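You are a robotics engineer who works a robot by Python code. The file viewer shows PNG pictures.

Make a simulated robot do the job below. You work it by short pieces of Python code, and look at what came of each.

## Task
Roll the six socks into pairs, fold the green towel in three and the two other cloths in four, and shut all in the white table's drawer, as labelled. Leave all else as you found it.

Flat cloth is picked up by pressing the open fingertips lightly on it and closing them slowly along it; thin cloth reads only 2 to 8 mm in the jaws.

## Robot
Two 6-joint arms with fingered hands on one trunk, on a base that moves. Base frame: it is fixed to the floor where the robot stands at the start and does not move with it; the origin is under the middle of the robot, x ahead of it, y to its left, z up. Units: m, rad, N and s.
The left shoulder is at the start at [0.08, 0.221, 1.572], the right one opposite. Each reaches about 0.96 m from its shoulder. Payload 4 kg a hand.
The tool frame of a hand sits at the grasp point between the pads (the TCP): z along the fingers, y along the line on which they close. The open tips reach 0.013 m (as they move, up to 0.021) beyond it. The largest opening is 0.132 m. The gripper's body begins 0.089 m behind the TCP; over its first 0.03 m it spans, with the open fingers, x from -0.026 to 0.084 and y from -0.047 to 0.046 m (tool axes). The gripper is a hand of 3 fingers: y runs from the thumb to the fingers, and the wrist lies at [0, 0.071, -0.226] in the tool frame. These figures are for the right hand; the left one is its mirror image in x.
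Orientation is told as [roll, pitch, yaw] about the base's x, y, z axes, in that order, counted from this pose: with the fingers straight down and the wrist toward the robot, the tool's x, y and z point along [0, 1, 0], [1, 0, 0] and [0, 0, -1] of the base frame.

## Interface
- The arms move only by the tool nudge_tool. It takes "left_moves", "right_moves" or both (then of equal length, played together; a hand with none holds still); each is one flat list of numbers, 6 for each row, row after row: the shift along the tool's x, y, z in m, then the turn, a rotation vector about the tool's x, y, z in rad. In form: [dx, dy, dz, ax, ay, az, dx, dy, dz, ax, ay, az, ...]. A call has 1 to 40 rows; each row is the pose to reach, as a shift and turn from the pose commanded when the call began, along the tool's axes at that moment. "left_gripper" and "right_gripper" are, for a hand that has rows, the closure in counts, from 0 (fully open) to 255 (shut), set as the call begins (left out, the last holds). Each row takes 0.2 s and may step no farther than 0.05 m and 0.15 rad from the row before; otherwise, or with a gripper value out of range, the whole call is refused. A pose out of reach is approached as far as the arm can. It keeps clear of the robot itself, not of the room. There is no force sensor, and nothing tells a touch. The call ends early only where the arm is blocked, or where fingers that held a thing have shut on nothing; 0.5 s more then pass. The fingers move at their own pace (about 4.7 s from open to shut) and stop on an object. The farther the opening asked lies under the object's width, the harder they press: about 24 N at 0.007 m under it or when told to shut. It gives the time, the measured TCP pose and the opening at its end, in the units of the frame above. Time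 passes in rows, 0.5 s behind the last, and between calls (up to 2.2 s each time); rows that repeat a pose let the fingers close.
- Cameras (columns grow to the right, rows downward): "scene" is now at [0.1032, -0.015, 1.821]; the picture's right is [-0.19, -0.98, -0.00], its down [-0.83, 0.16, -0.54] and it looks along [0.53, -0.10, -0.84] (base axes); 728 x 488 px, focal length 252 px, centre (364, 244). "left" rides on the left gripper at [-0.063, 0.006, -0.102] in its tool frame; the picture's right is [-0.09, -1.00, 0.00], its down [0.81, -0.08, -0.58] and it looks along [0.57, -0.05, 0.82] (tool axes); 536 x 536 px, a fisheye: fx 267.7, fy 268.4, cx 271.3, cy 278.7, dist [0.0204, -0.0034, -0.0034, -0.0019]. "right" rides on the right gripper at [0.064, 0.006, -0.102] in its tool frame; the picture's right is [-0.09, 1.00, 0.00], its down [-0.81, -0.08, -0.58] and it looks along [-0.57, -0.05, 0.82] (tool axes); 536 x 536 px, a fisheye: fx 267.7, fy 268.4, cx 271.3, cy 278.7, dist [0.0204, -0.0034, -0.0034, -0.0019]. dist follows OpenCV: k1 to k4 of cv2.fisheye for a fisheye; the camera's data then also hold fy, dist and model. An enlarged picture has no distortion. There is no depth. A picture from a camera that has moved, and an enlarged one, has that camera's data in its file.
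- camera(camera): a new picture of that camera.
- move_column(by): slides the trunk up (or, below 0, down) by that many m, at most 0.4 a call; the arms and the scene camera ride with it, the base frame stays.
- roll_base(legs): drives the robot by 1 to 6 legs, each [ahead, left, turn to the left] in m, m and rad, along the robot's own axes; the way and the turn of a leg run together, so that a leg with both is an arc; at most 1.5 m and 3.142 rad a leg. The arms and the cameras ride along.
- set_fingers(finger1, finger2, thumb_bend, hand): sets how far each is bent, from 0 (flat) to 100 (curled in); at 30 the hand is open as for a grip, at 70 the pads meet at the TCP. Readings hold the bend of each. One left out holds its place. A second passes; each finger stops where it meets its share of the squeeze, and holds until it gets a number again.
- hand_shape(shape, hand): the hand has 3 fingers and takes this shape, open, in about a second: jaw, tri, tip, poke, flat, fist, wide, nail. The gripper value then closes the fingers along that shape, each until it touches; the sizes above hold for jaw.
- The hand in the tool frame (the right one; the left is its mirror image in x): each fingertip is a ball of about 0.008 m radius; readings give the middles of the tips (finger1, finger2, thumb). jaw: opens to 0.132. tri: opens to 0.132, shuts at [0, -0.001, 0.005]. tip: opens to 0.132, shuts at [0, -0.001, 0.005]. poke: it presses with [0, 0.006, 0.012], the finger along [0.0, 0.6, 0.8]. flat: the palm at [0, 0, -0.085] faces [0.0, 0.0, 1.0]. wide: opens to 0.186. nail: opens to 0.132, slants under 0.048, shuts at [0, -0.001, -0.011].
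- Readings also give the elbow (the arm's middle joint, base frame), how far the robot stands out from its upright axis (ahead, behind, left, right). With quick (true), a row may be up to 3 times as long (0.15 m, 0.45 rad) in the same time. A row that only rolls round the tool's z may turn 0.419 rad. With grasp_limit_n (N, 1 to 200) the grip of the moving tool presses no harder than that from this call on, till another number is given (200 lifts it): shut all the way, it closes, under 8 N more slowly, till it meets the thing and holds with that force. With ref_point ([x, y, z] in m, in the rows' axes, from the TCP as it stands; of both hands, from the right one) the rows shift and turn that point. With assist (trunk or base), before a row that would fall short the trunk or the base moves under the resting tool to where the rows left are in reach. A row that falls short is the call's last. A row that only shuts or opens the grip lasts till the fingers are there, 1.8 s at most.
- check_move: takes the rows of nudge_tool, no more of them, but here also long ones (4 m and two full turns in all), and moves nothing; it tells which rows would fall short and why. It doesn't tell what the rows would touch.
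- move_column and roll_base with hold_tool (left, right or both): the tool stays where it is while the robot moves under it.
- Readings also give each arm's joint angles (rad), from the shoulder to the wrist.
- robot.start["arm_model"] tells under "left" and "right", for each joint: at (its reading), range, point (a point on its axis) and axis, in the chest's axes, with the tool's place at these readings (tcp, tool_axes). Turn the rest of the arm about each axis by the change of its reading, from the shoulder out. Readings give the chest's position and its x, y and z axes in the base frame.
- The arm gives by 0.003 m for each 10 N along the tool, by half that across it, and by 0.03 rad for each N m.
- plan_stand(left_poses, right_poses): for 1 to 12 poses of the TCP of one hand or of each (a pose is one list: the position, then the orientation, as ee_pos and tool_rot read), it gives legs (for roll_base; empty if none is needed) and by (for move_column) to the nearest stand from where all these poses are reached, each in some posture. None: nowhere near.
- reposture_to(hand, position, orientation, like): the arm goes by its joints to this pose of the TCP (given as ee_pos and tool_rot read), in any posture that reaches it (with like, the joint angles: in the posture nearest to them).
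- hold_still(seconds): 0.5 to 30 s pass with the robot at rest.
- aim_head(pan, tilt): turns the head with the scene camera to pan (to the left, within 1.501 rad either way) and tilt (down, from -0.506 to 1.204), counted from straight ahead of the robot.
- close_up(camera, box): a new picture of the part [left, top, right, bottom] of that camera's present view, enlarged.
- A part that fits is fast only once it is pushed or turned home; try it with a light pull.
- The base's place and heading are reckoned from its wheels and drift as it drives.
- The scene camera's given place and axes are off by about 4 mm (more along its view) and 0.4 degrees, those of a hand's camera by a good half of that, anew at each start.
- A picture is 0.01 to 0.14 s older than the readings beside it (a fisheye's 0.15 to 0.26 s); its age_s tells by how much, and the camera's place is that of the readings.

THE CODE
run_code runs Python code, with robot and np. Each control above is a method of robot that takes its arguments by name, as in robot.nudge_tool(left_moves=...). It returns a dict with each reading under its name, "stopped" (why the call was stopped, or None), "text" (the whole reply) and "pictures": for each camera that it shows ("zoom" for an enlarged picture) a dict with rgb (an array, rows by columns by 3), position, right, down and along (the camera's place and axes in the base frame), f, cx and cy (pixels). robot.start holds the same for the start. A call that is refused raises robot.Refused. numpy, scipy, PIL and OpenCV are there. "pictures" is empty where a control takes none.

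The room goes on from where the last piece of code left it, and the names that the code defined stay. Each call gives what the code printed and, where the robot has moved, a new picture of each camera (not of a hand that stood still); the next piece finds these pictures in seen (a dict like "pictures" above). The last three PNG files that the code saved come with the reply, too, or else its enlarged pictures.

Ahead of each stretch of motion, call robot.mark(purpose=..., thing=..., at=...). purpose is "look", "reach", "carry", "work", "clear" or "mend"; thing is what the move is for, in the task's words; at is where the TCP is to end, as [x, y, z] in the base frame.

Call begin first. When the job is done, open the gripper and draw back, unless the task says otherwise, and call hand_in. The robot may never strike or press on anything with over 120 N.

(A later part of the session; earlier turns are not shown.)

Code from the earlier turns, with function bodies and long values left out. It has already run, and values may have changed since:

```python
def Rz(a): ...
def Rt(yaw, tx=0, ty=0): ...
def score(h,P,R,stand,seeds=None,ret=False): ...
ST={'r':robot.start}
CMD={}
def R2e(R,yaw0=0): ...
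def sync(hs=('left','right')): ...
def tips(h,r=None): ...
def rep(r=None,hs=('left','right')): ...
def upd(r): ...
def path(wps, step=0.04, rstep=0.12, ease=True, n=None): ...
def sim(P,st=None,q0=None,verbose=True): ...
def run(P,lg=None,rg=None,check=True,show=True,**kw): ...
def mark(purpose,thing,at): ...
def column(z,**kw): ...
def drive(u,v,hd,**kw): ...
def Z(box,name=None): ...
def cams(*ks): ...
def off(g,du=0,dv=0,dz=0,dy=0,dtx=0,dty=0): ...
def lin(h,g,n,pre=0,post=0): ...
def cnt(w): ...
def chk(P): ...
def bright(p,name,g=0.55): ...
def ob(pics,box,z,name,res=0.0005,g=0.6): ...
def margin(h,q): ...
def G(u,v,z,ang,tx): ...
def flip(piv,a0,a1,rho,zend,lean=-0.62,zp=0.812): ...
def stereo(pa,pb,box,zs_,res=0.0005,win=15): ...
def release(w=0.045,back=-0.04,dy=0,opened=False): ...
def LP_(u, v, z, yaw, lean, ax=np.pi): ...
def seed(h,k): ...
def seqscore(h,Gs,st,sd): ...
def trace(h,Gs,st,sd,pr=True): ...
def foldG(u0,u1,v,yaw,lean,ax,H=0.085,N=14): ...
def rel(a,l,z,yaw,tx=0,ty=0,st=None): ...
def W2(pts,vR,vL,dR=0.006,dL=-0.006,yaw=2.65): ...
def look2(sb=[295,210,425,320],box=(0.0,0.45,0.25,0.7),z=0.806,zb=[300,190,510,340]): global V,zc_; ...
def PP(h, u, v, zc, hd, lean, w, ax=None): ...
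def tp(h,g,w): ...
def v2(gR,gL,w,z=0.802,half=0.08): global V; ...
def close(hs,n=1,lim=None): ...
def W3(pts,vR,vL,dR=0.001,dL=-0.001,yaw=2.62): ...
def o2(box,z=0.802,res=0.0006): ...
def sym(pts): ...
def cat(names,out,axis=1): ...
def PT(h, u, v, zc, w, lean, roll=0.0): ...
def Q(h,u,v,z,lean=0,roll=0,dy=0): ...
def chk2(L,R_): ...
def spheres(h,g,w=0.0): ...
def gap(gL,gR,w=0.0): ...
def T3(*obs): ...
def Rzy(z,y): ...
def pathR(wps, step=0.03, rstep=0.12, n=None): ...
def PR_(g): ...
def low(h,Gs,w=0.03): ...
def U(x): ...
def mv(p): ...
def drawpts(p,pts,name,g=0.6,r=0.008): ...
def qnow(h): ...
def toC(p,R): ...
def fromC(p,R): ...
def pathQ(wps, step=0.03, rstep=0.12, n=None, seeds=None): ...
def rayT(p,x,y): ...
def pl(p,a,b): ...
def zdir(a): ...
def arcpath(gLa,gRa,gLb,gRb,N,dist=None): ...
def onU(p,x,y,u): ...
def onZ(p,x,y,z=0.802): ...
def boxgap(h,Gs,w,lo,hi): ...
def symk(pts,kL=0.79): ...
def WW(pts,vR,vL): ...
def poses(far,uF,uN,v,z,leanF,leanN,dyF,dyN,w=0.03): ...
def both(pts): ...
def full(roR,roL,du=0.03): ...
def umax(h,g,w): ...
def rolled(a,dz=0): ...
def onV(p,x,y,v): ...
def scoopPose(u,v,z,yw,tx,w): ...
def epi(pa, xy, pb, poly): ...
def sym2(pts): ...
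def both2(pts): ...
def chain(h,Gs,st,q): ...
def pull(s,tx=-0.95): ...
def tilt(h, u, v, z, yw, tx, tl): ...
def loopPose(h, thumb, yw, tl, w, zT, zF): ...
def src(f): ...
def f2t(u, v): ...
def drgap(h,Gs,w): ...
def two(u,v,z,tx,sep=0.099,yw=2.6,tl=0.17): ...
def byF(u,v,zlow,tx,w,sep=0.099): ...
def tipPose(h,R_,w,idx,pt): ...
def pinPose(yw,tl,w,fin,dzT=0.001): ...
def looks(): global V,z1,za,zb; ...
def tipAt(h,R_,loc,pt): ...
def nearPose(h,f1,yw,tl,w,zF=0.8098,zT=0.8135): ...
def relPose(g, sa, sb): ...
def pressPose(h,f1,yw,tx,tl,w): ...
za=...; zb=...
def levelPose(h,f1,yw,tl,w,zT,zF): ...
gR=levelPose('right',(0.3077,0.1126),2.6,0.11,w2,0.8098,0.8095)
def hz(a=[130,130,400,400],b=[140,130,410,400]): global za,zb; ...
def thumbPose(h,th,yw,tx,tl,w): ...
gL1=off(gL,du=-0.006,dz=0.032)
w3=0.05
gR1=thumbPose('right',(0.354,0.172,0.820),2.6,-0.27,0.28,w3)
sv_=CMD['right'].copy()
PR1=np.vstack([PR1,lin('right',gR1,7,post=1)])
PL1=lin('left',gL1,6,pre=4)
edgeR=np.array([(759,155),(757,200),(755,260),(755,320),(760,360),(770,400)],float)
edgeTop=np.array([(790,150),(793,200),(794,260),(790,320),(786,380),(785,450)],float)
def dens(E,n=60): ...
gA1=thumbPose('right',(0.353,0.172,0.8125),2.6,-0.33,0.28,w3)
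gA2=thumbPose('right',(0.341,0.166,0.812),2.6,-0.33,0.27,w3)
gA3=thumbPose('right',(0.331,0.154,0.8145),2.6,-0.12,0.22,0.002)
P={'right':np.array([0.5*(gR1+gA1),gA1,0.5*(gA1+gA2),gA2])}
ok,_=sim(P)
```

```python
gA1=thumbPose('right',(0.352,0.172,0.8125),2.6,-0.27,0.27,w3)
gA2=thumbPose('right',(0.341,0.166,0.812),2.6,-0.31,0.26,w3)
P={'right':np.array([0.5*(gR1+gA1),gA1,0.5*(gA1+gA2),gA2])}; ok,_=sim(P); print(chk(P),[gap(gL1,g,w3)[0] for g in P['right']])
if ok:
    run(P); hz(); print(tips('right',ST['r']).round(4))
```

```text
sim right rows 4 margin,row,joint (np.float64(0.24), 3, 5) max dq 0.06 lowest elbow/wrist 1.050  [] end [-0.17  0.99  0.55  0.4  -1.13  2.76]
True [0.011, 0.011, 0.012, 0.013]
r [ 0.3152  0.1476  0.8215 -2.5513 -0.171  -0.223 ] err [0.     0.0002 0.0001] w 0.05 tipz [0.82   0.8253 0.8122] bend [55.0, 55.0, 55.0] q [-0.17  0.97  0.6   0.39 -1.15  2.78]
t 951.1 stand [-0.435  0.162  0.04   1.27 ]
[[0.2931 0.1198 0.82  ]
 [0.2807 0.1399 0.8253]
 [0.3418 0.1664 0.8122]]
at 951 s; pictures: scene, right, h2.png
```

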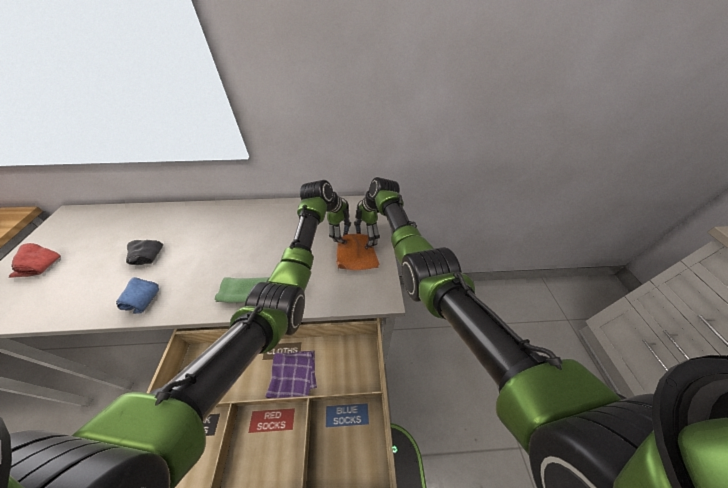

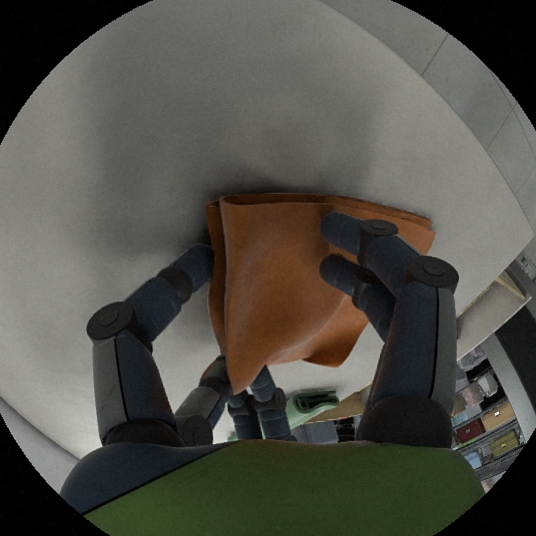

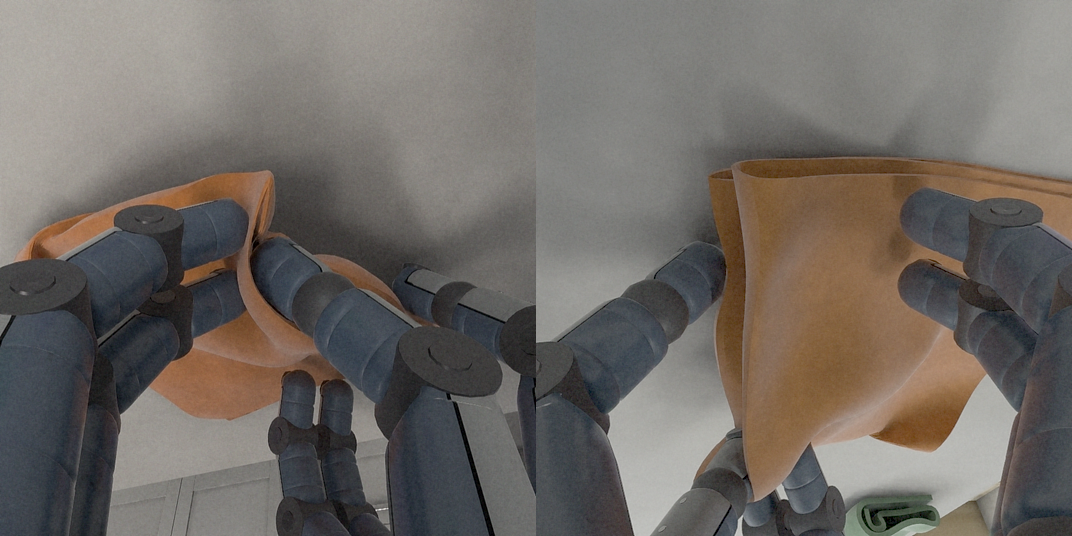

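```python
gL2=off(gL1,dz=0.016,du=0.002,dv=-0.002)
print(gap(gL2,gA2,w3))
run({'left':lin('left',gL2,3)})
hz([170,190,300,320],[300,215,430,345])
```

```text
(0.013, (12, 0))
l [ 0.3055  0.2223  0.8631  2.5877 -0.047   0.161 ] err [-0.0002 -0.0003  0.0003] w 0.0 tipz [0.8568 0.8591 0.8577] bend [69.0, 69.0, 70.0] q [-0.2   0.82  1.    0.37 -1.26  2.8 ]
t 952.2 stand [-0.435  0.162  0.04   1.27 ]
at 952 s; pictures: scene, left, h2.png
```

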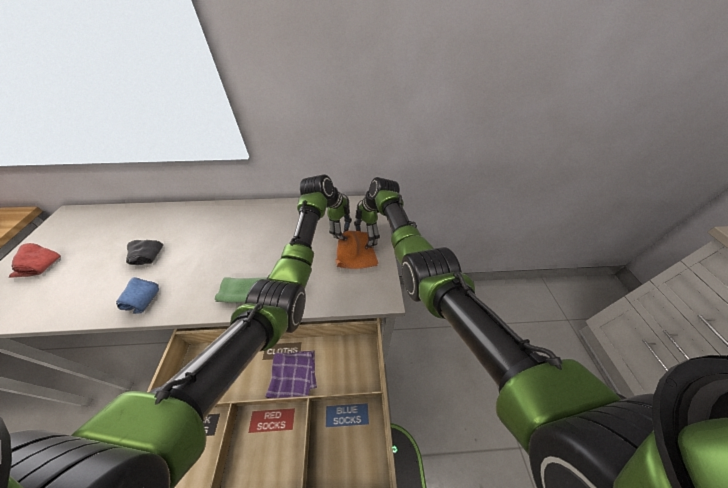

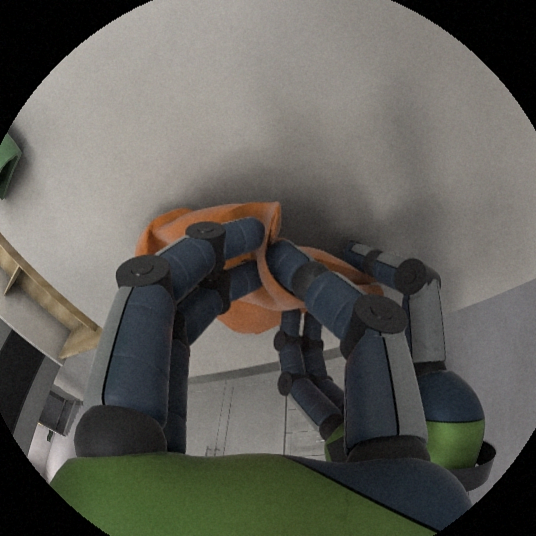

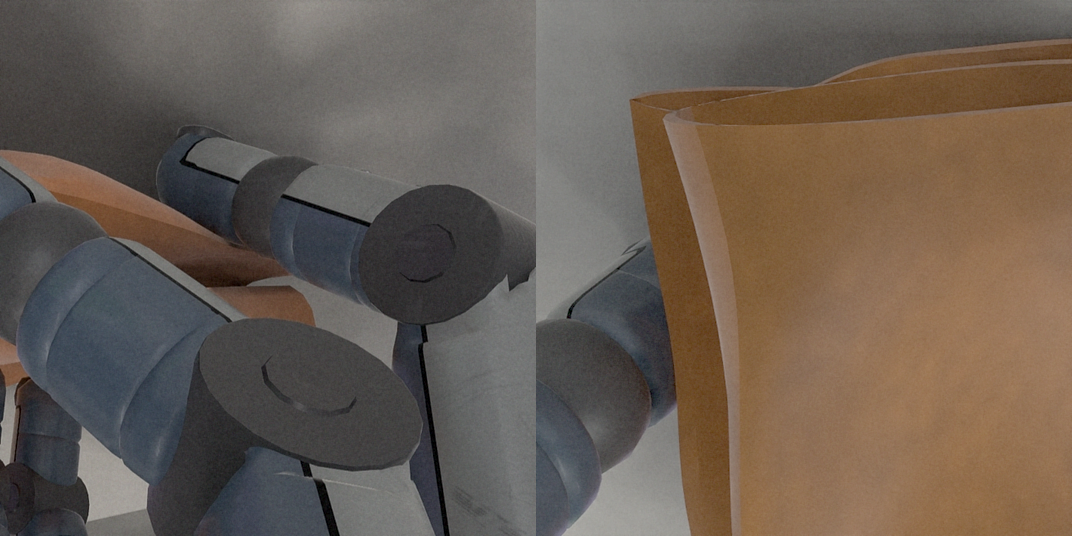

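```python
print([onZ(za,632-536,100,z_).tolist() for z_ in(0.815,0.825,0.835)], T3((za,632-536,100),(zb,290,272)))
gA3=thumbPose('right',(0.333,0.157,0.820),2.6,-0.12,0.22,0.002); print(gA3.round(3),gap(gL2,gA3,0.02))
P={'right':lin('right',gA3,9,post=2)}; ok,_=sim(P)
if ok:
    run(P,rg=255,grasp_limit_n=7); r=upd(robot.hold_still(seconds=0.5)); rep(); hz(); z1=Z([328,220,392,284],'z1.png')
```

```text
[[0.3562, 0.1381, 0.815], [0.3577, 0.1321, 0.825], [0.3592, 0.126, 0.835]] (array([0.3526, 0.139 , 0.8131]), array([0.0033, 0.0033]))
[ 0.326  0.152  0.824 -2.588 -0.005 -0.188] (0.019, (12, 14))
 sim right rows 11 margin,row,joint (np.float64(0.22), 10, 5) max dq 0.04 lowest elbow/wrist 1.047  [] end [-0.17  0.83  0.85  0.41 -1.09  2.79]
r [ 0.3258  0.1518  0.8243 -2.5913 -0.009  -0.188 ] err [0.0001 0.0002 0.0003] w 0.0 tipz [0.8159 0.8199 0.82  ] bend [69.0, 70.0, 70.0] q [-0.17  0.83  0.87  0.4  -1.1   2.8 ]
t 955.8 stand [-0.435  0.162  0.04   1.27 ]
l [ 0.3056  0.2225  0.8631  2.5877 -0.047   0.161 ] err [-0.0001 -0.0001  0.0003] w 0.0 tipz [0.8568 0.8591 0.8577] bend [69.0, 69.0, 70.0] q [-0.2   0.82  1.    0.37 -1.26  2.79]
r [ 0.3259  0.1517  0.8244 -2.5913 -0.009  -0.188 ] err [0.0002 0.0001 0.0004] w 0.0 tipz [0.816  0.82   0.8201] bend [69.0, 70.0, 70.0] q [-0.17  0.83  0.87  0.4  -1.1   2.8 ]
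t 956.4 stand [-0.435  0.162  0.04   1.27 ]
at 957 s; pictures: scene, right, h2.png, z1.png
```

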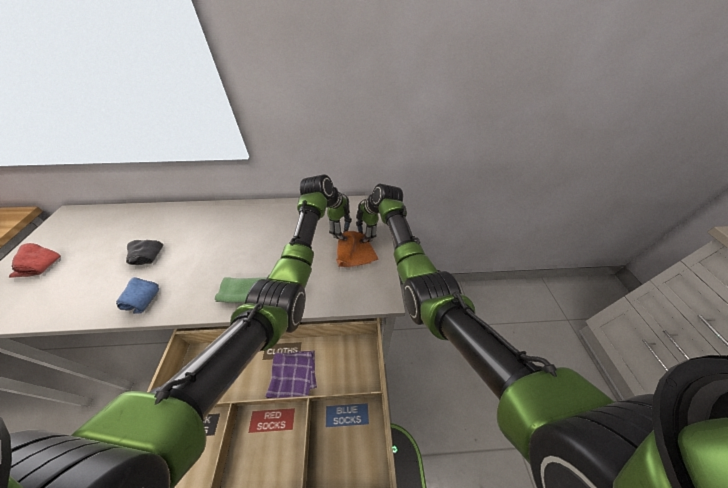

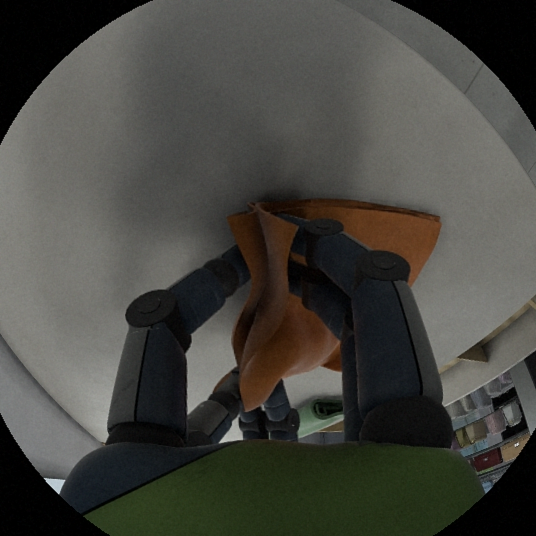

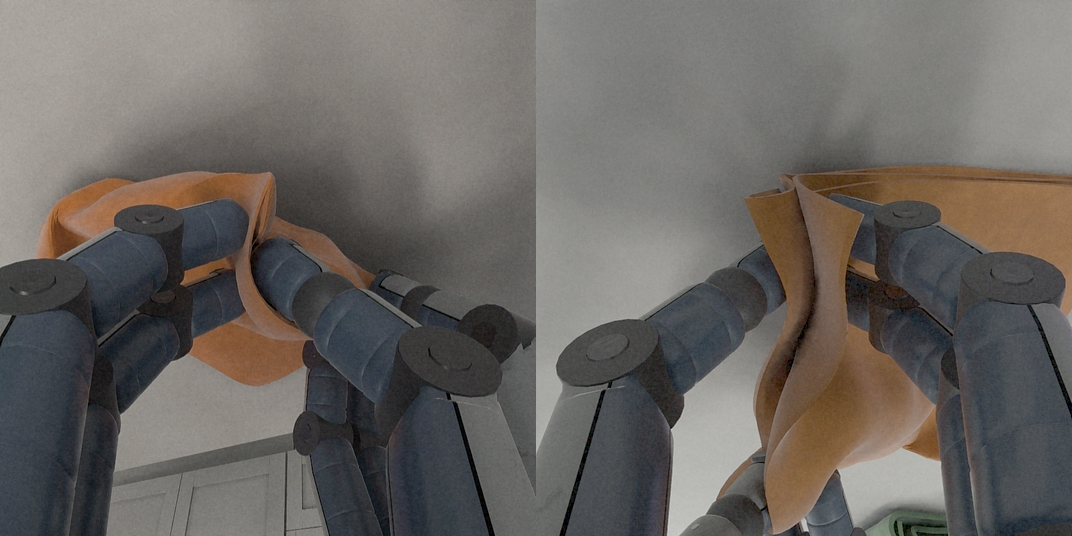

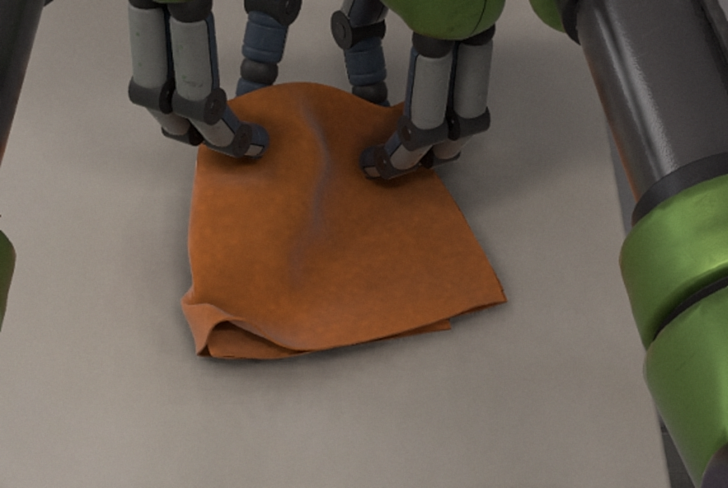

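```python
T1=two(0.30,0.187,0.865,0.0,0.084,2.57,0.21); T2=two(0.275,0.187,0.91,0.12,0.087,2.55,0.21)
for T_ in(T1,T2):
    for h in T_: T_[h][0]-=0.0086
    print({h:T_[h].round(3) for h in T_},gap(T_['left'],T_['right']))
T1['left'][2]=0.875
P=path({h:[T1[h],T2[h]] for h in CMD},step=0.016); ok,_=sim(P)
print([round(np.linalg.norm(a[:3]-b[:3]),3) for a,b in zip(P['left'],P['right'])],[gap(a,b)[0] for a,b in zip(P['left'],P['right'])])
if ok:
    mark('carry','orange cloth',T2['left']); run(P,grasp_limit_n=12)
    column(1.345); rep(); hz(); z1=Z([328,205,392,269],'z1.png')
```

```text
{'left': array([0.298, 0.229, 0.865, 2.617, 0.113, 0.177]), 'right': array([ 0.302,  0.145,  0.865, -2.543,  0.113, -0.177])} (0.03, (12, 12))
{'left': array([0.273, 0.23 , 0.91 , 2.619, 0.235, 0.179]), 'right': array([ 0.277,  0.144,  0.91 , -2.545,  0.235, -0.179])} (0.039, (12, 12))
 sim left rows 8 margin,row,joint (np.float64(0.18), 7, 5) max dq 0.08 lowest elbow/wrist 0.978  [] end [-0.15  0.58  1.49  0.49 -1.25  2.83]
 sim right rows 8 margin,row,joint (np.float64(0.18), 7, 5) max dq 0.12 lowest elbow/wrist 0.977  [] end [-0.13  0.58  1.51  0.49 -1.26  2.82]
[np.float64(0.082), np.float64(0.083), np.float64(0.084), np.float64(0.085), np.float64(0.086), np.float64(0.086), np.float64(0.087), np.float64(0.087)] [0.026, 0.028, 0.029, 0.031, 0.034, 0.036, 0.038, 0.039]
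l [0.273  0.2307 0.9098 2.6167 0.232  0.18  ] err [-0.0004  0.0002 -0.0002] w 0.0 tipz [0.9007 0.9042 0.9063] bend [69.0, 69.0, 70.0] q [-0.15  0.58  1.51  0.49 -1.26  2.83]
r [ 0.2763  0.1439  0.9093 -2.5453  0.23   -0.178 ] err [-0.0003  0.0004 -0.0007] w 0.0 tipz [0.8989 0.9032 0.9064] bend [69.0, 70.0, 70.0] q [-0.14  0.57  1.52  0.49 -1.27  2.83]
t 958.7 stand [-0.435  0.162  0.04   1.27 ]
l [0.2731 0.23   0.985  2.6167 0.232  0.18  ] err [0. 0. 0.] w 0.0 tipz [0.9759 0.9794 0.9815] bend [69.0, 69.0, 70.0] q [-0.15  0.58  1.51  0.49 -1.26  2.83]
r [ 0.2768  0.1439  0.984  -2.5453  0.23   -0.18  ] err [0. 0. 0.] w 0.0 tipz [0.9736 0.9779 0.9811] bend [69.0, 70.0, 70.0] q [-0.14  0.57  1.52  0.49 -1.27  2.83]
t 960.4 stand [-0.435  0.162  0.04   1.345]
at 962 s; pictures: scene, right, left, h2.png, z1.png
```

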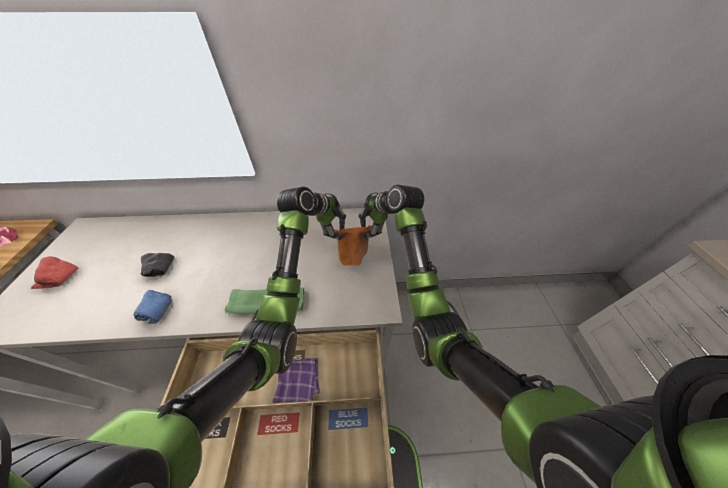

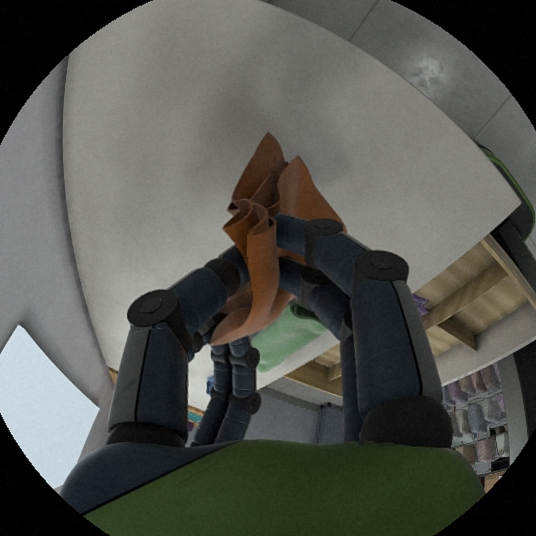

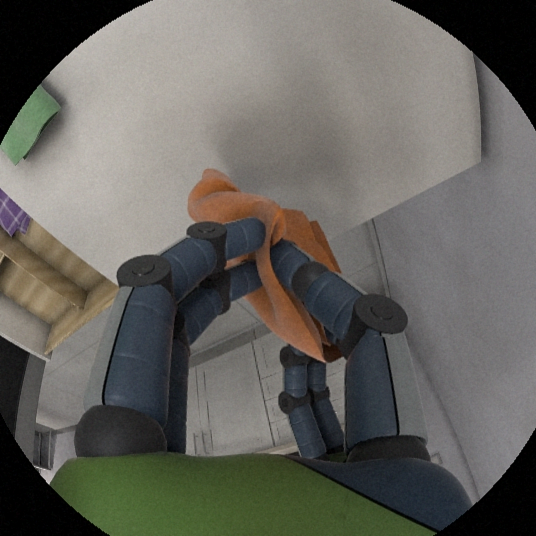

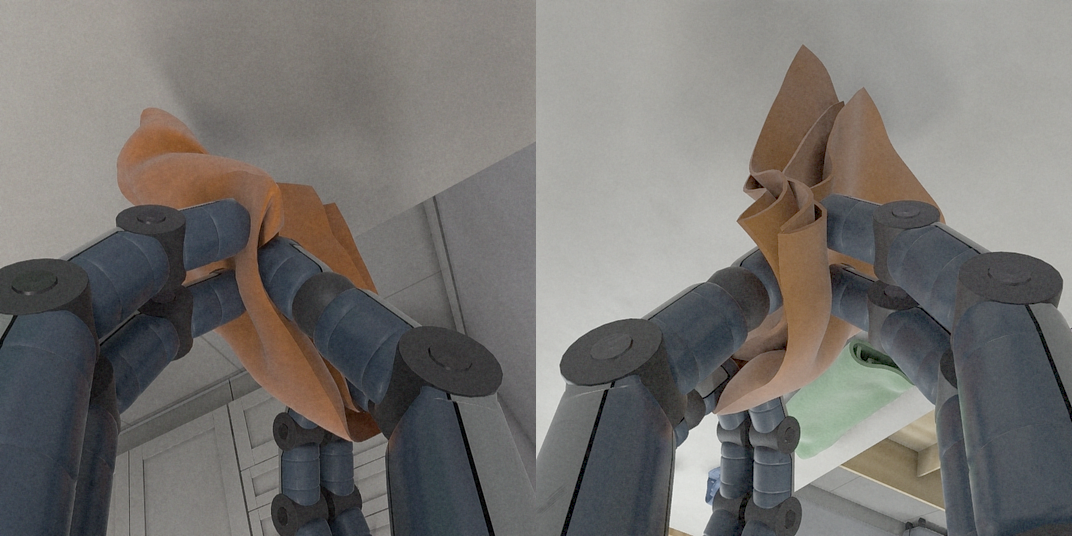

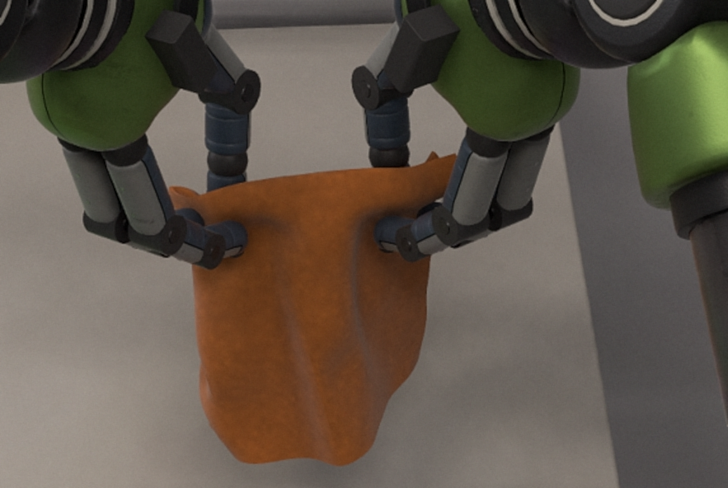

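```python
def onUp(p,x,y,u):
    A,D=rayT(p,x,y); return (A+D*(u-A[0])/D[0]).round(3)
print([onUp(z1,x,y,0.275).tolist() for x,y in[(240,463),(345,465),(170,188),(455,155),(320,172)]])
vO=0.225
for st_ in([-0.73,vO,0.037,1.345],[-0.73,vO,0.037,1.42],[-0.73,vO,0.037,1.48],[-0.68,vO,0.037,1.42],[-0.68,vO,0.037,1.48],[-0.78,vO,0.037,1.36]):
  for yw,tl in((2.85,0.15),(3.0,0.15)):
    o_=[]
    for u_,z_,tx in((-0.21,0.86,0.2),(-0.21,0.81,0.2),(-0.14,0.77,0.15),(-0.05,0.70,0.15),(-0.035,0.705,0.42)):
        T_=two(u_,vO,z_,tx,0.093,yw,tl)
        o_.append(round(float(min(score(h,T_[h][:3],Rt(*T_[h][3:]),np.array(st_),[qnow(h),np.array([-0.2,0.45,0.89,0.69,-0.59,2.43])]) for h in T_)),2))
    print(st_,yw,o_)
```

```text
[[0.275, 0.23, 0.783], [0.275, 0.175, 0.781], [0.275, 0.25, 0.99], [0.275, 0.124, 1.01], [0.275, 0.183, 0.999]]
[-0.73, 0.225, 0.037, 1.345] 2.85 [-0.45, -0.44, -0.29, 0.01, 0.42]
[-0.73, 0.225, 0.037, 1.345] 3.0 [-0.77, -0.82, -0.7, -0.62, -1.0]
[-0.73, 0.225, 0.037, 1.42] 2.85 [-0.43, -0.42, -0.22, -0.08, -0.12]
[-0.73, 0.225, 0.037, 1.42] 3.0 [-0.84, -0.9, -0.75, -0.08, -0.48]
[-0.73, 0.225, 0.037, 1.48] 2.85 [-0.41, -0.39, -0.07, -0.31, -0.57]
[-0.73, 0.225, 0.037, 1.48] 3.0 [-0.91, -1.0, -0.84, -0.29, -0.54]
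[-0.68, 0.225, 0.037, 1.42] 2.85 [-0.54, -0.55, -0.33, 0.2, 0.1]
[-0.68, 0.225, 0.037, 1.42] 3.0 [-0.95, -1.0, -0.84, -0.83, -0.03]
[-0.68, 0.225, 0.037, 1.48] 2.85 [-0.55, -0.56, -0.25, -0.15, -0.47]
[-0.68, 0.225, 0.037, 1.48] 3.0 [-1.0, -1.0, -0.95, -0.16, -0.42]
[-0.78, 0.225, 0.037, 1.36] 2.85 [-0.37, -0.35, -0.2, -0.07, -0.05]
[-0.78, 0.225, 0.037, 1.36] 3.0 [-0.71, -0.75, -0.64, -0.47, -0.04]
at 962 s; pictures: none, as the robot has not moved
```

```python
hz([205,115,355,265],[175,150,345,320])
z2=Z([336,228,372,270],'z2.png'); bright(z2,'z2.png',0.7)
```

```text
at 962 s; pictures: h2.png, z2.png
```

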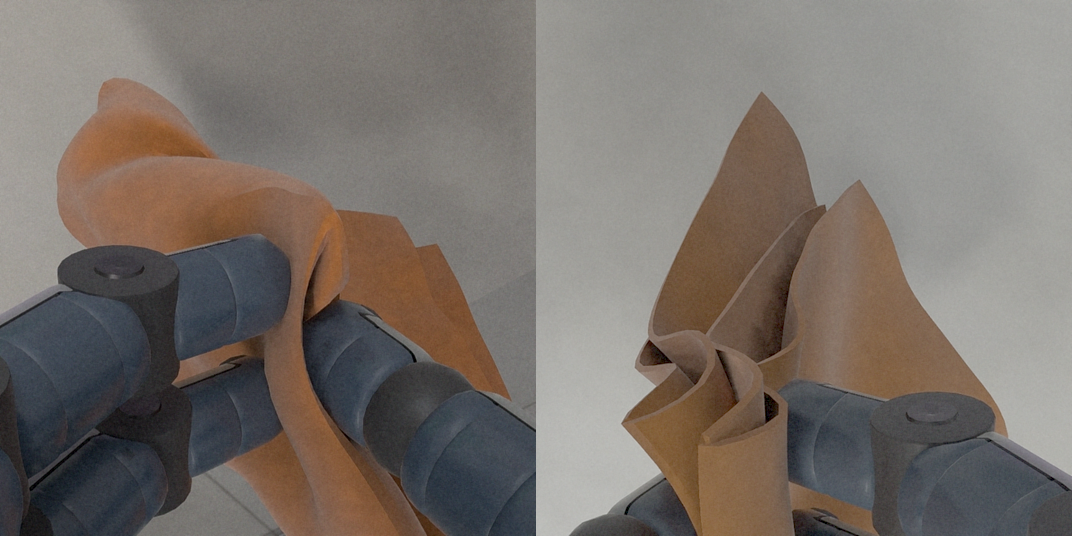

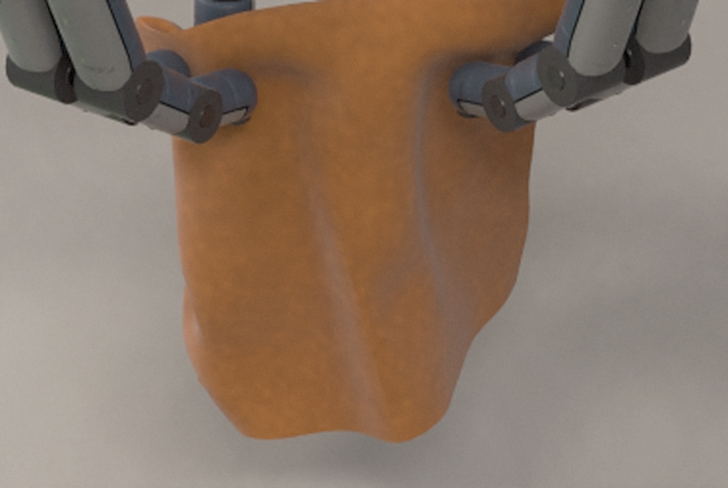

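```python
for a_ in[(762,92),(825,205),(860,180)]:
    for b_ in[(398,216),(437,244),(342,211)]:
        print(a_,b_,T3((za,a_[0]-536,a_[1]),(zb,*b_)))
for b_ in[(110,78),(57,190)]:
    for s_ in[(250,438),(185,320)]: print(b_,s_,T3((zb,*b_),(z2,*s_)))
for s_ in[(400,442),(447,410),(470,345),(515,290)]: print(s_,T3((za,860-536,180),(z2,*s_)))
```

```text
(762, 92) (398, 216) (array([0.3091, 0.1431, 0.8458]), array([0.0057, 0.0057]))
(762, 92) (437, 244) (array([0.3123, 0.1373, 0.8623]), array([0.0014, 0.0014]))
(762, 92) (342, 211) (array([0.3008, 0.1478, 0.8355]), array([0.0147, 0.0147]))
(825, 205) (398, 216) (array([0.295 , 0.1529, 0.8596]), array([0.0076, 0.0076]))
(825, 205) (437, 244) (array([0.299 , 0.1469, 0.8753]), array([0.0107, 0.0107]))
(825, 205) (342, 211) (array([0.2865, 0.1575, 0.8471]), array([0.0001, 0.0001]))
(860, 180) (398, 216) (array([0.2928, 0.1462, 0.8516]), array([0.0103, 0.0103]))
(860, 180) (437, 244) (array([0.2971, 0.1405, 0.8687]), array([0.0133, 0.0133]))
(860, 180) (342, 211) (array([0.2838, 0.1505, 0.8375]), array([0.0024, 0.0024]))
(110, 78) (250, 438) (array([0.2412, 0.2261, 0.8282]), array([0.0016, 0.0016]))
(110, 78) (185, 320) (array([0.2512, 0.244 , 0.8778]), array([0.0012, 0.0012]))
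(57, 190) (250, 438) (array([0.2164, 0.2215, 0.8638]), array([0.0002, 0.0002]))
(57, 190) (185, 320) (array([0.2308, 0.2396, 0.9046]), array([0.0002, 0.0002]))
(400, 442) (array([0.2771, 0.1754, 0.7759]), array([0.002, 0.002]))
(447, 410) (array([0.2773, 0.1629, 0.7977]), array([0.0024, 0.0024]))
(470, 345) (array([0.2805, 0.1534, 0.8281]), array([0.0005, 0.0005]))
(515, 290) (array([0.2821, 0.1406, 0.8569]), array([0.0025, 0.0025]))
at 962 s; pictures: none, as the robot has not moved
```

```python
mark('carry','orange cloth',[-0.05,0.27,0.70])
r=drive(-0.745,0.20,0.037); print(r['stopped']); upd(robot.hold_still(seconds=0.5)); sync(); rep()
V=cams()
ob(V['scene'],(-0.45,0.06,0.03,0.78),0.673,'o.png',0.001,0.8)
o2((-0.26,0.06,0.05,0.47),z=0.673,res=0.0008)
z1=Z([320,225,400,305],'z1.png')
```

```text
None
l [-0.0314  0.2679  0.9854  2.6187  0.232   0.18  ] err [0. 0. 0.] w 0.0 tipz [0.9763 0.9798 0.9819] bend [69.0, 69.0, 70.0] q [-0.15  0.58  1.51  0.49 -1.26  2.83]
r [-0.0276  0.1816  0.985  -2.5423  0.23   -0.178 ] err [0. 0. 0.] w 0.0 tipz [0.9746 0.9789 0.9821] bend [69.0, 70.0, 70.0] q [-0.14  0.57  1.52  0.49 -1.27  2.83]
t 965.2 stand [-0.741  0.199  0.042  1.345]
at 965 s; pictures: scene, right, left, o.png, h.png, z1.png
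```

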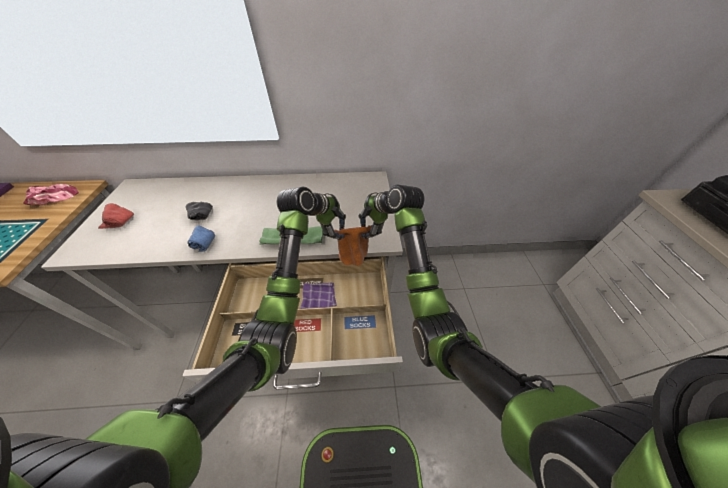

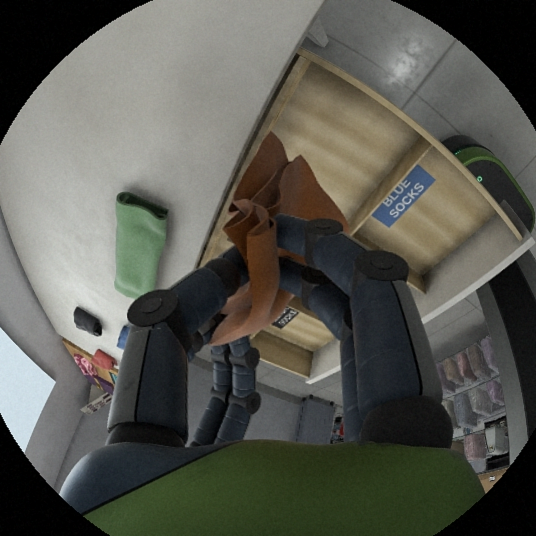

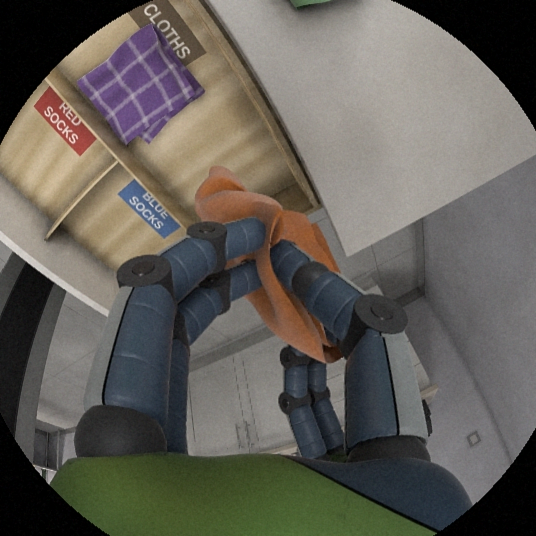

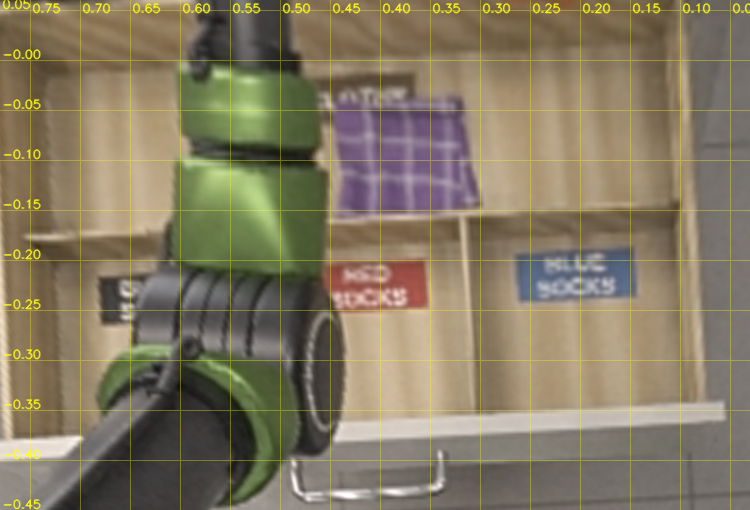

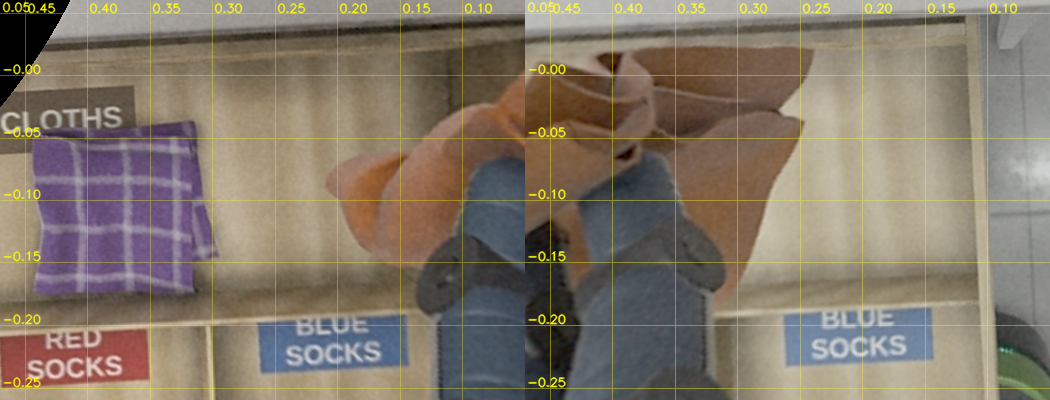

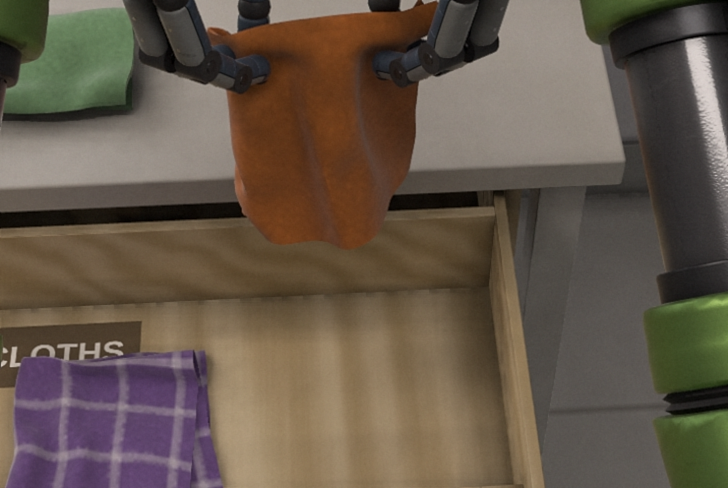

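```python
def drgap(h,Gs,w):
    out={}
    B={'back':((0.008,0.05,0.6),(0.03,0.78,0.757)),'top':((0.016,0.02,0.773),(0.6,1.43,0.801)),'div':((-0.184,0.08,0.6),(-0.176,0.75,0.712)),
       'floor':((-0.4,0.08,0.6),(0.02,0.75,0.673)),'sideR':((-0.4,0.09,0.6),(0.02,0.109,0.755)),'sideL':((-0.4,0.728,0.6),(0.02,0.75,0.755)),
       'front':((-0.405,0.05,0.6),(-0.383,0.77,0.767)),'d1':((-0.385,0.305,0.6),(-0.18,0.315,0.712)),'d2':((-0.385,0.515,0.6),(-0.18,0.525,0.712))}
    for k,(lo,hi) in B.items():
        m=9
        for g in Gs:
            c,r_=spheres(h,g,w); c=c.copy(); c[:,0]+=0.037*(c[:,1]-0.42)
            if k in('sideR','sideL','d1','d2'): c[:,1]-=0.037*(c[:,0]+0.18)
            dd=np.linalg.norm(np.maximum(0,np.maximum(np.array(lo)-c,c-np.array(hi))),axis=1)-r_; m=min(m,dd.min())
        out[k]=round(float(m),3)
    return out
vO=0.228; sp=0.091; tlO=0.14
W_=[two(-0.16,0.222,0.94,0.17,0.088,2.52,0.18),two(-0.225,0.222,0.87,0.2,sp,2.52,0.15),two(-0.232,0.222,0.828,0.2,sp,2.52,tlO),
    two(-0.19,0.223,0.80,0.17,sp,2.53,tlO),two(-0.145,0.225,0.775,0.13,sp,2.56,tlO),two(-0.105,vO,0.75,0.1,sp,2.6,tlO),two(-0.072,vO,0.724,0.1,sp,2.62,tlO),two(-0.045,vO,0.703,0.16,sp,2.62,tlO)]
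Pa=path({h:[w[h] for w in W_[:3]] for h in('left','right')},step=0.03)
sv_={h:CMD[h].copy() for h in CMD}
for h in CMD: CMD[h]=Pa[h][-1]
Pb=path({h:[w[h] for w in W_[3:]] for h in('left','right')},step=0.015)
for h in CMD: CMD[h]=sv_[h]
P={h:np.vstack([Pa[h],Pb[h]]) for h in Pa}
ok,_=sim(P); print(chk(P),len(Pa['left']),len(Pb['left']))
for h in P: print(drgap(h,P[h],0.0))
print(min(gap(a,b)[0] for a,b in zip(P['left'],P['right'])))
```

```text
sim left rows 28 margin,row,joint (np.float64(0.16), 3, 5) max dq 0.11 lowest elbow/wrist 0.907  [] end [-0.18  0.53  0.75  0.76 -0.52  2.32]
 sim right rows 28 margin,row,joint (np.float64(0.16), 3, 5) max dq 0.11 lowest elbow/wrist 0.907  [] end [-0.17  0.52  0.77  0.75 -0.52  2.34]
True 11 17
{'back': 0.009, 'top': 0.025, 'div': 0.051, 'floor': 0.014, 'sideR': 0.135, 'sideL': 0.339, 'front': 0.129, 'd1': 0.059, 'd2': 0.19}
{'back': 0.009, 'top': 0.025, 'div': 0.051, 'floor': 0.014, 'sideR': 0.016, 'sideL': 0.523, 'front': 0.129, 'd1': 0.126, 'd2': 0.327}
0.038
at 965 s; pictures: scene
```

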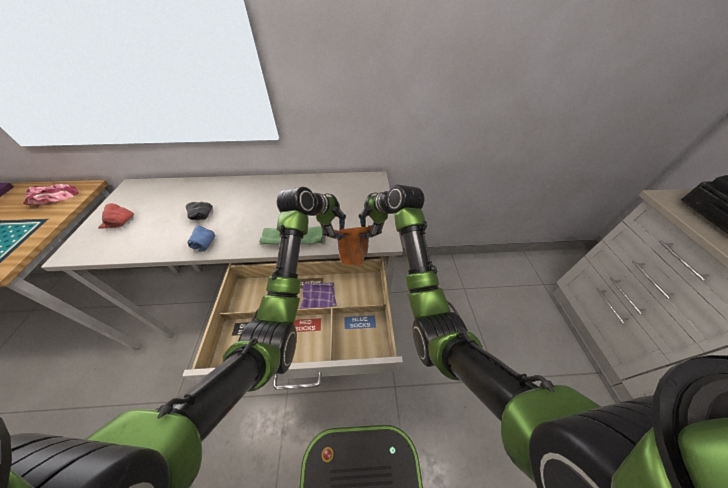

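```python
tlO=0.08
W_=[two(-0.16,0.222,0.94,0.17,0.088,2.52,0.15),two(-0.225,0.222,0.87,0.2,sp,2.52,0.1),two(-0.232,0.222,0.828,0.2,sp,2.52,tlO),
    two(-0.19,0.223,0.795,0.17,sp,2.53,tlO),two(-0.155,0.225,0.77,0.13,sp,2.56,0.1),two(-0.125,0.226,0.748,0.1,sp,2.58,0.12)]
Pa=path({h:[w[h] for w in W_[:3]] for h in('left','right')},step=0.03)
sv_={h:CMD[h].copy() for h in CMD}
for h in CMD: CMD[h]=Pa[h][-1]
Pb=path({h:[w[h] for w in W_[3:]] for h in('left','right')},step=0.014)
for h in CMD: CMD[h]=sv_[h]
P={h:np.vstack([Pa[h],Pb[h]]) for h in Pa}
ok,_=sim(P); print(chk(P),len(Pa['left']),len(Pb['left']))
for h in P: print(drgap(h,P[h],0.0))
print(min(gap(a,b)[0] for a,b in zip(P['left'],P['right'])))
if ok:
    run(P); z1=Z([318,265,392,345],'z1.png'); bright(z1,'z1.png',0.7); hz([130,130,480,480],[60,130,410,480])
```

```text
sim left rows 22 margin,row,joint (np.float64(0.16), 3, 5) max dq 0.10 lowest elbow/wrist 0.960  [] end [-0.21  0.25  1.33  0.46 -0.83  2.65]
 sim right rows 22 margin,row,joint (np.float64(0.16), 4, 5) max dq 0.10 lowest elbow/wrist 0.960  [] end [-0.22  0.25  1.33  0.45 -0.82  2.67]
True 11 11
{'back': 0.094, 'top': 0.096, 'div': 0.039, 'floor': 0.059, 'sideR': 0.137, 'sideL': 0.366, 'front': 0.13, 'd1': 0.049, 'd2': 0.209}
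{'back': 0.094, 'top': 0.096, 'div': 0.039, 'floor': 0.059, 'sideR': 0.03, 'sideL': 0.523, 'front': 0.13, 'd1': 0.122, 'd2': 0.326}
0.033
l [-0.1195  0.2709  0.7486  2.6277  0.162   0.101 ] err [ 0.     -0.0005  0.0006] w 0.0 tipz [0.741  0.7424 0.7446] bend [69.0, 69.0, 70.0] q [-0.21  0.25  1.34  0.46 -0.83  2.65]
r [-0.1163  0.1811  0.7485 -2.5563  0.166  -0.1   ] err [-0.0001  0.0006  0.0005] w 0.0 tipz [0.7393 0.7424 0.7449] bend [69.0, 70.0, 70.0] q [-0.22  0.25  1.35  0.44 -0.82  2.68]
t 970.2 stand [-0.741  0.199  0.042  1.345]
at 971 s; pictures: scene, right, left, z1.png, h2.png
```

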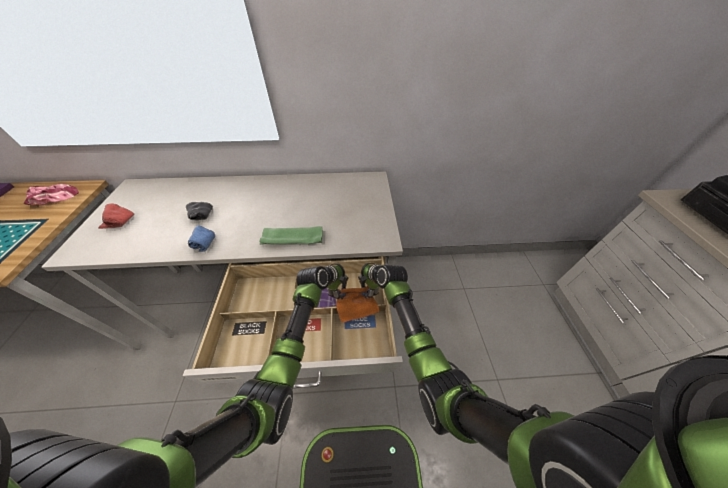

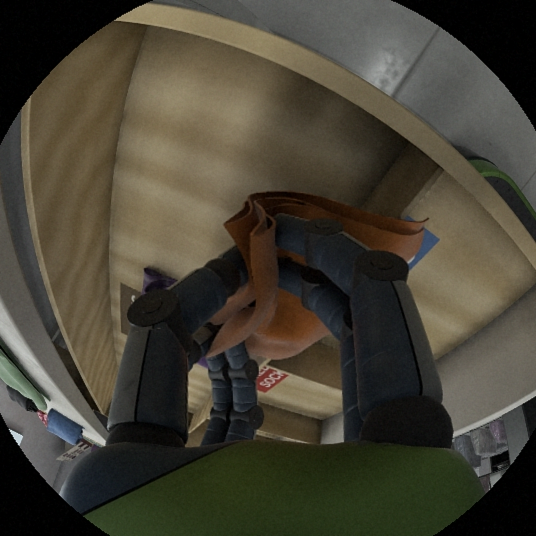

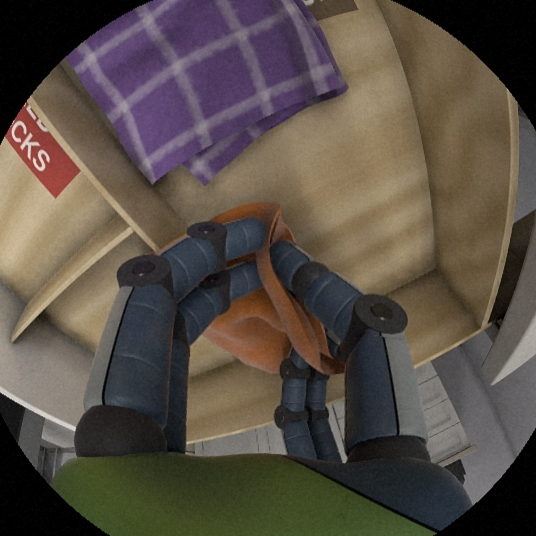

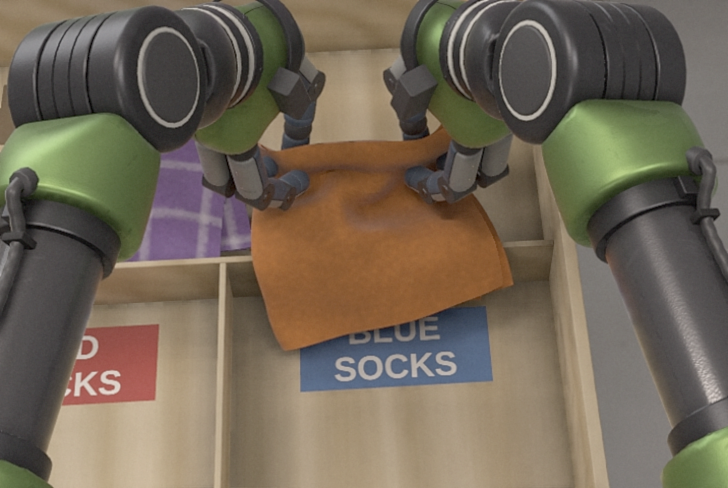

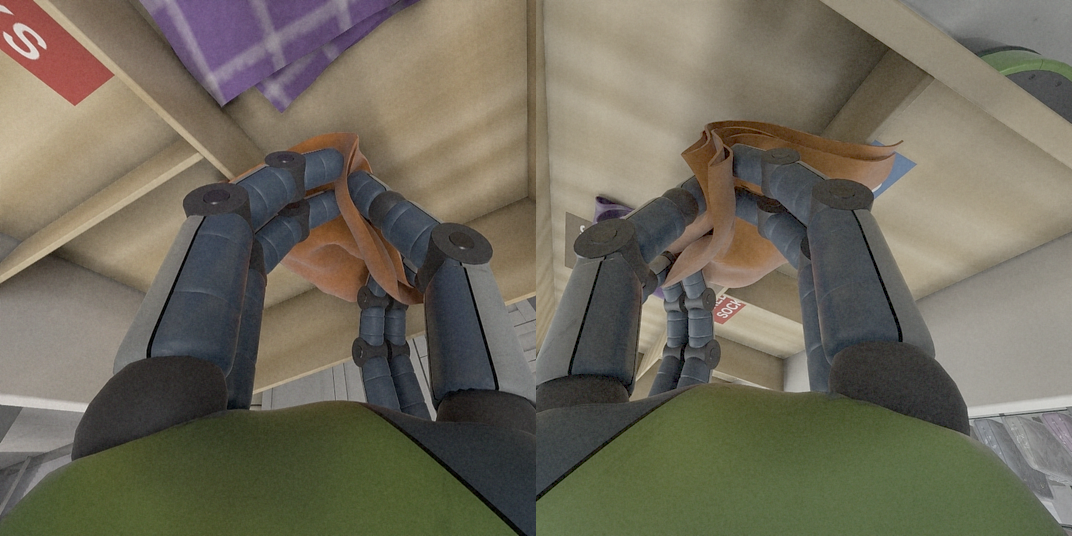

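```python
def one(h,u,v,z,yw,tx,tl):
    g=tilt(h,0,0,0,yw,tx,tl); return np.r_[f2t(u,v),v,z,R2e(Rz(0.037)@Rt(*g[3:]),g[3])]
WL=[one('left',-0.092,0.272,0.733,2.55,0.12,0.12),one('left',-0.062,0.272,0.716,2.52,0.2,0.12),one('left',-0.038,0.272,0.703,2.5,0.3,0.12)]
WR=[one('right',-0.103,0.183,0.733,2.62,0.1,0.12),one('right',-0.08,0.184,0.716,2.68,0.1,0.12),one('right',-0.06,0.185,0.703,2.72,0.1,0.12)]
P=path({'left':WL,'right':WR},step=0.013); ok,_=sim(P); print(chk(P))
for h in P: print(drgap(h,P[h],0.0))
print(min(gap(a,b)[0] for a,b in zip(P['left'],P['right'])),[round(np.linalg.norm(a[:3]-b[:3]),3) for a,b in zip(P['left'],P['right'])])
if ok and min(drgap('left',P['left'],0)[k] for k in('back','top'))>0.004:
    run(P); z1=Z([326,262,392,328],'z1.png'); bright(z1,'z1.png',0.7); hz([130,130,480,480],[60,130,410,480])
```

```text
sim left rows 9 margin,row,joint (np.float64(0.38), 0, 5) max dq 0.19 lowest elbow/wrist 0.888  [] end [-0.14  0.52  0.71  1.17 -0.53  1.85]
 sim right rows 9 margin,row,joint (np.float64(0.29), 6, 5) max dq 0.08 lowest elbow/wrist 0.916  [] end [-0.22  0.49  0.84  0.44 -0.54  2.7 ]
True
{'back': 0.01, 'top': 0.024, 'div': 0.041, 'floor': 0.013, 'sideR': 0.132, 'sideL': 0.314, 'front': 0.197, 'd1': 0.052, 'd2': 0.162}
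{'back': 0.02, 'top': 0.034, 'div': 0.039, 'floor': 0.015, 'sideR': 0.025, 'sideL': 0.521, 'front': 0.195, 'd1': 0.123, 'd2': 0.326}
0.035 [np.float64(0.09), np.float64(0.09), np.float64(0.089), np.float64(0.089), np.float64(0.089), np.float64(0.089), np.float64(0.089), np.float64(0.089), np.float64(0.089)]
l [-0.0318  0.2721  0.7027  2.5717  0.37    0.107 ] err [ 0.0007  0.0001 -0.0003] w 0.0 tipz [0.6937 0.6954 0.7003] bend [69.0, 69.0, 70.0] q [-0.14  0.5   0.74  1.15 -0.54  1.87]
r [-0.0513  0.1854  0.7029 -2.6953  0.15   -0.11  ] err [-0.      0.0004 -0.0001] w 0.0 tipz [0.6937 0.697  0.6991] bend [69.0, 70.0, 70.0] q [-0.22  0.48  0.87  0.43 -0.55  2.72]
t 972.9 stand [-0.741  0.199  0.042  1.345]
at 973 s; pictures: scene, right, left, z1.png, h2.png
```

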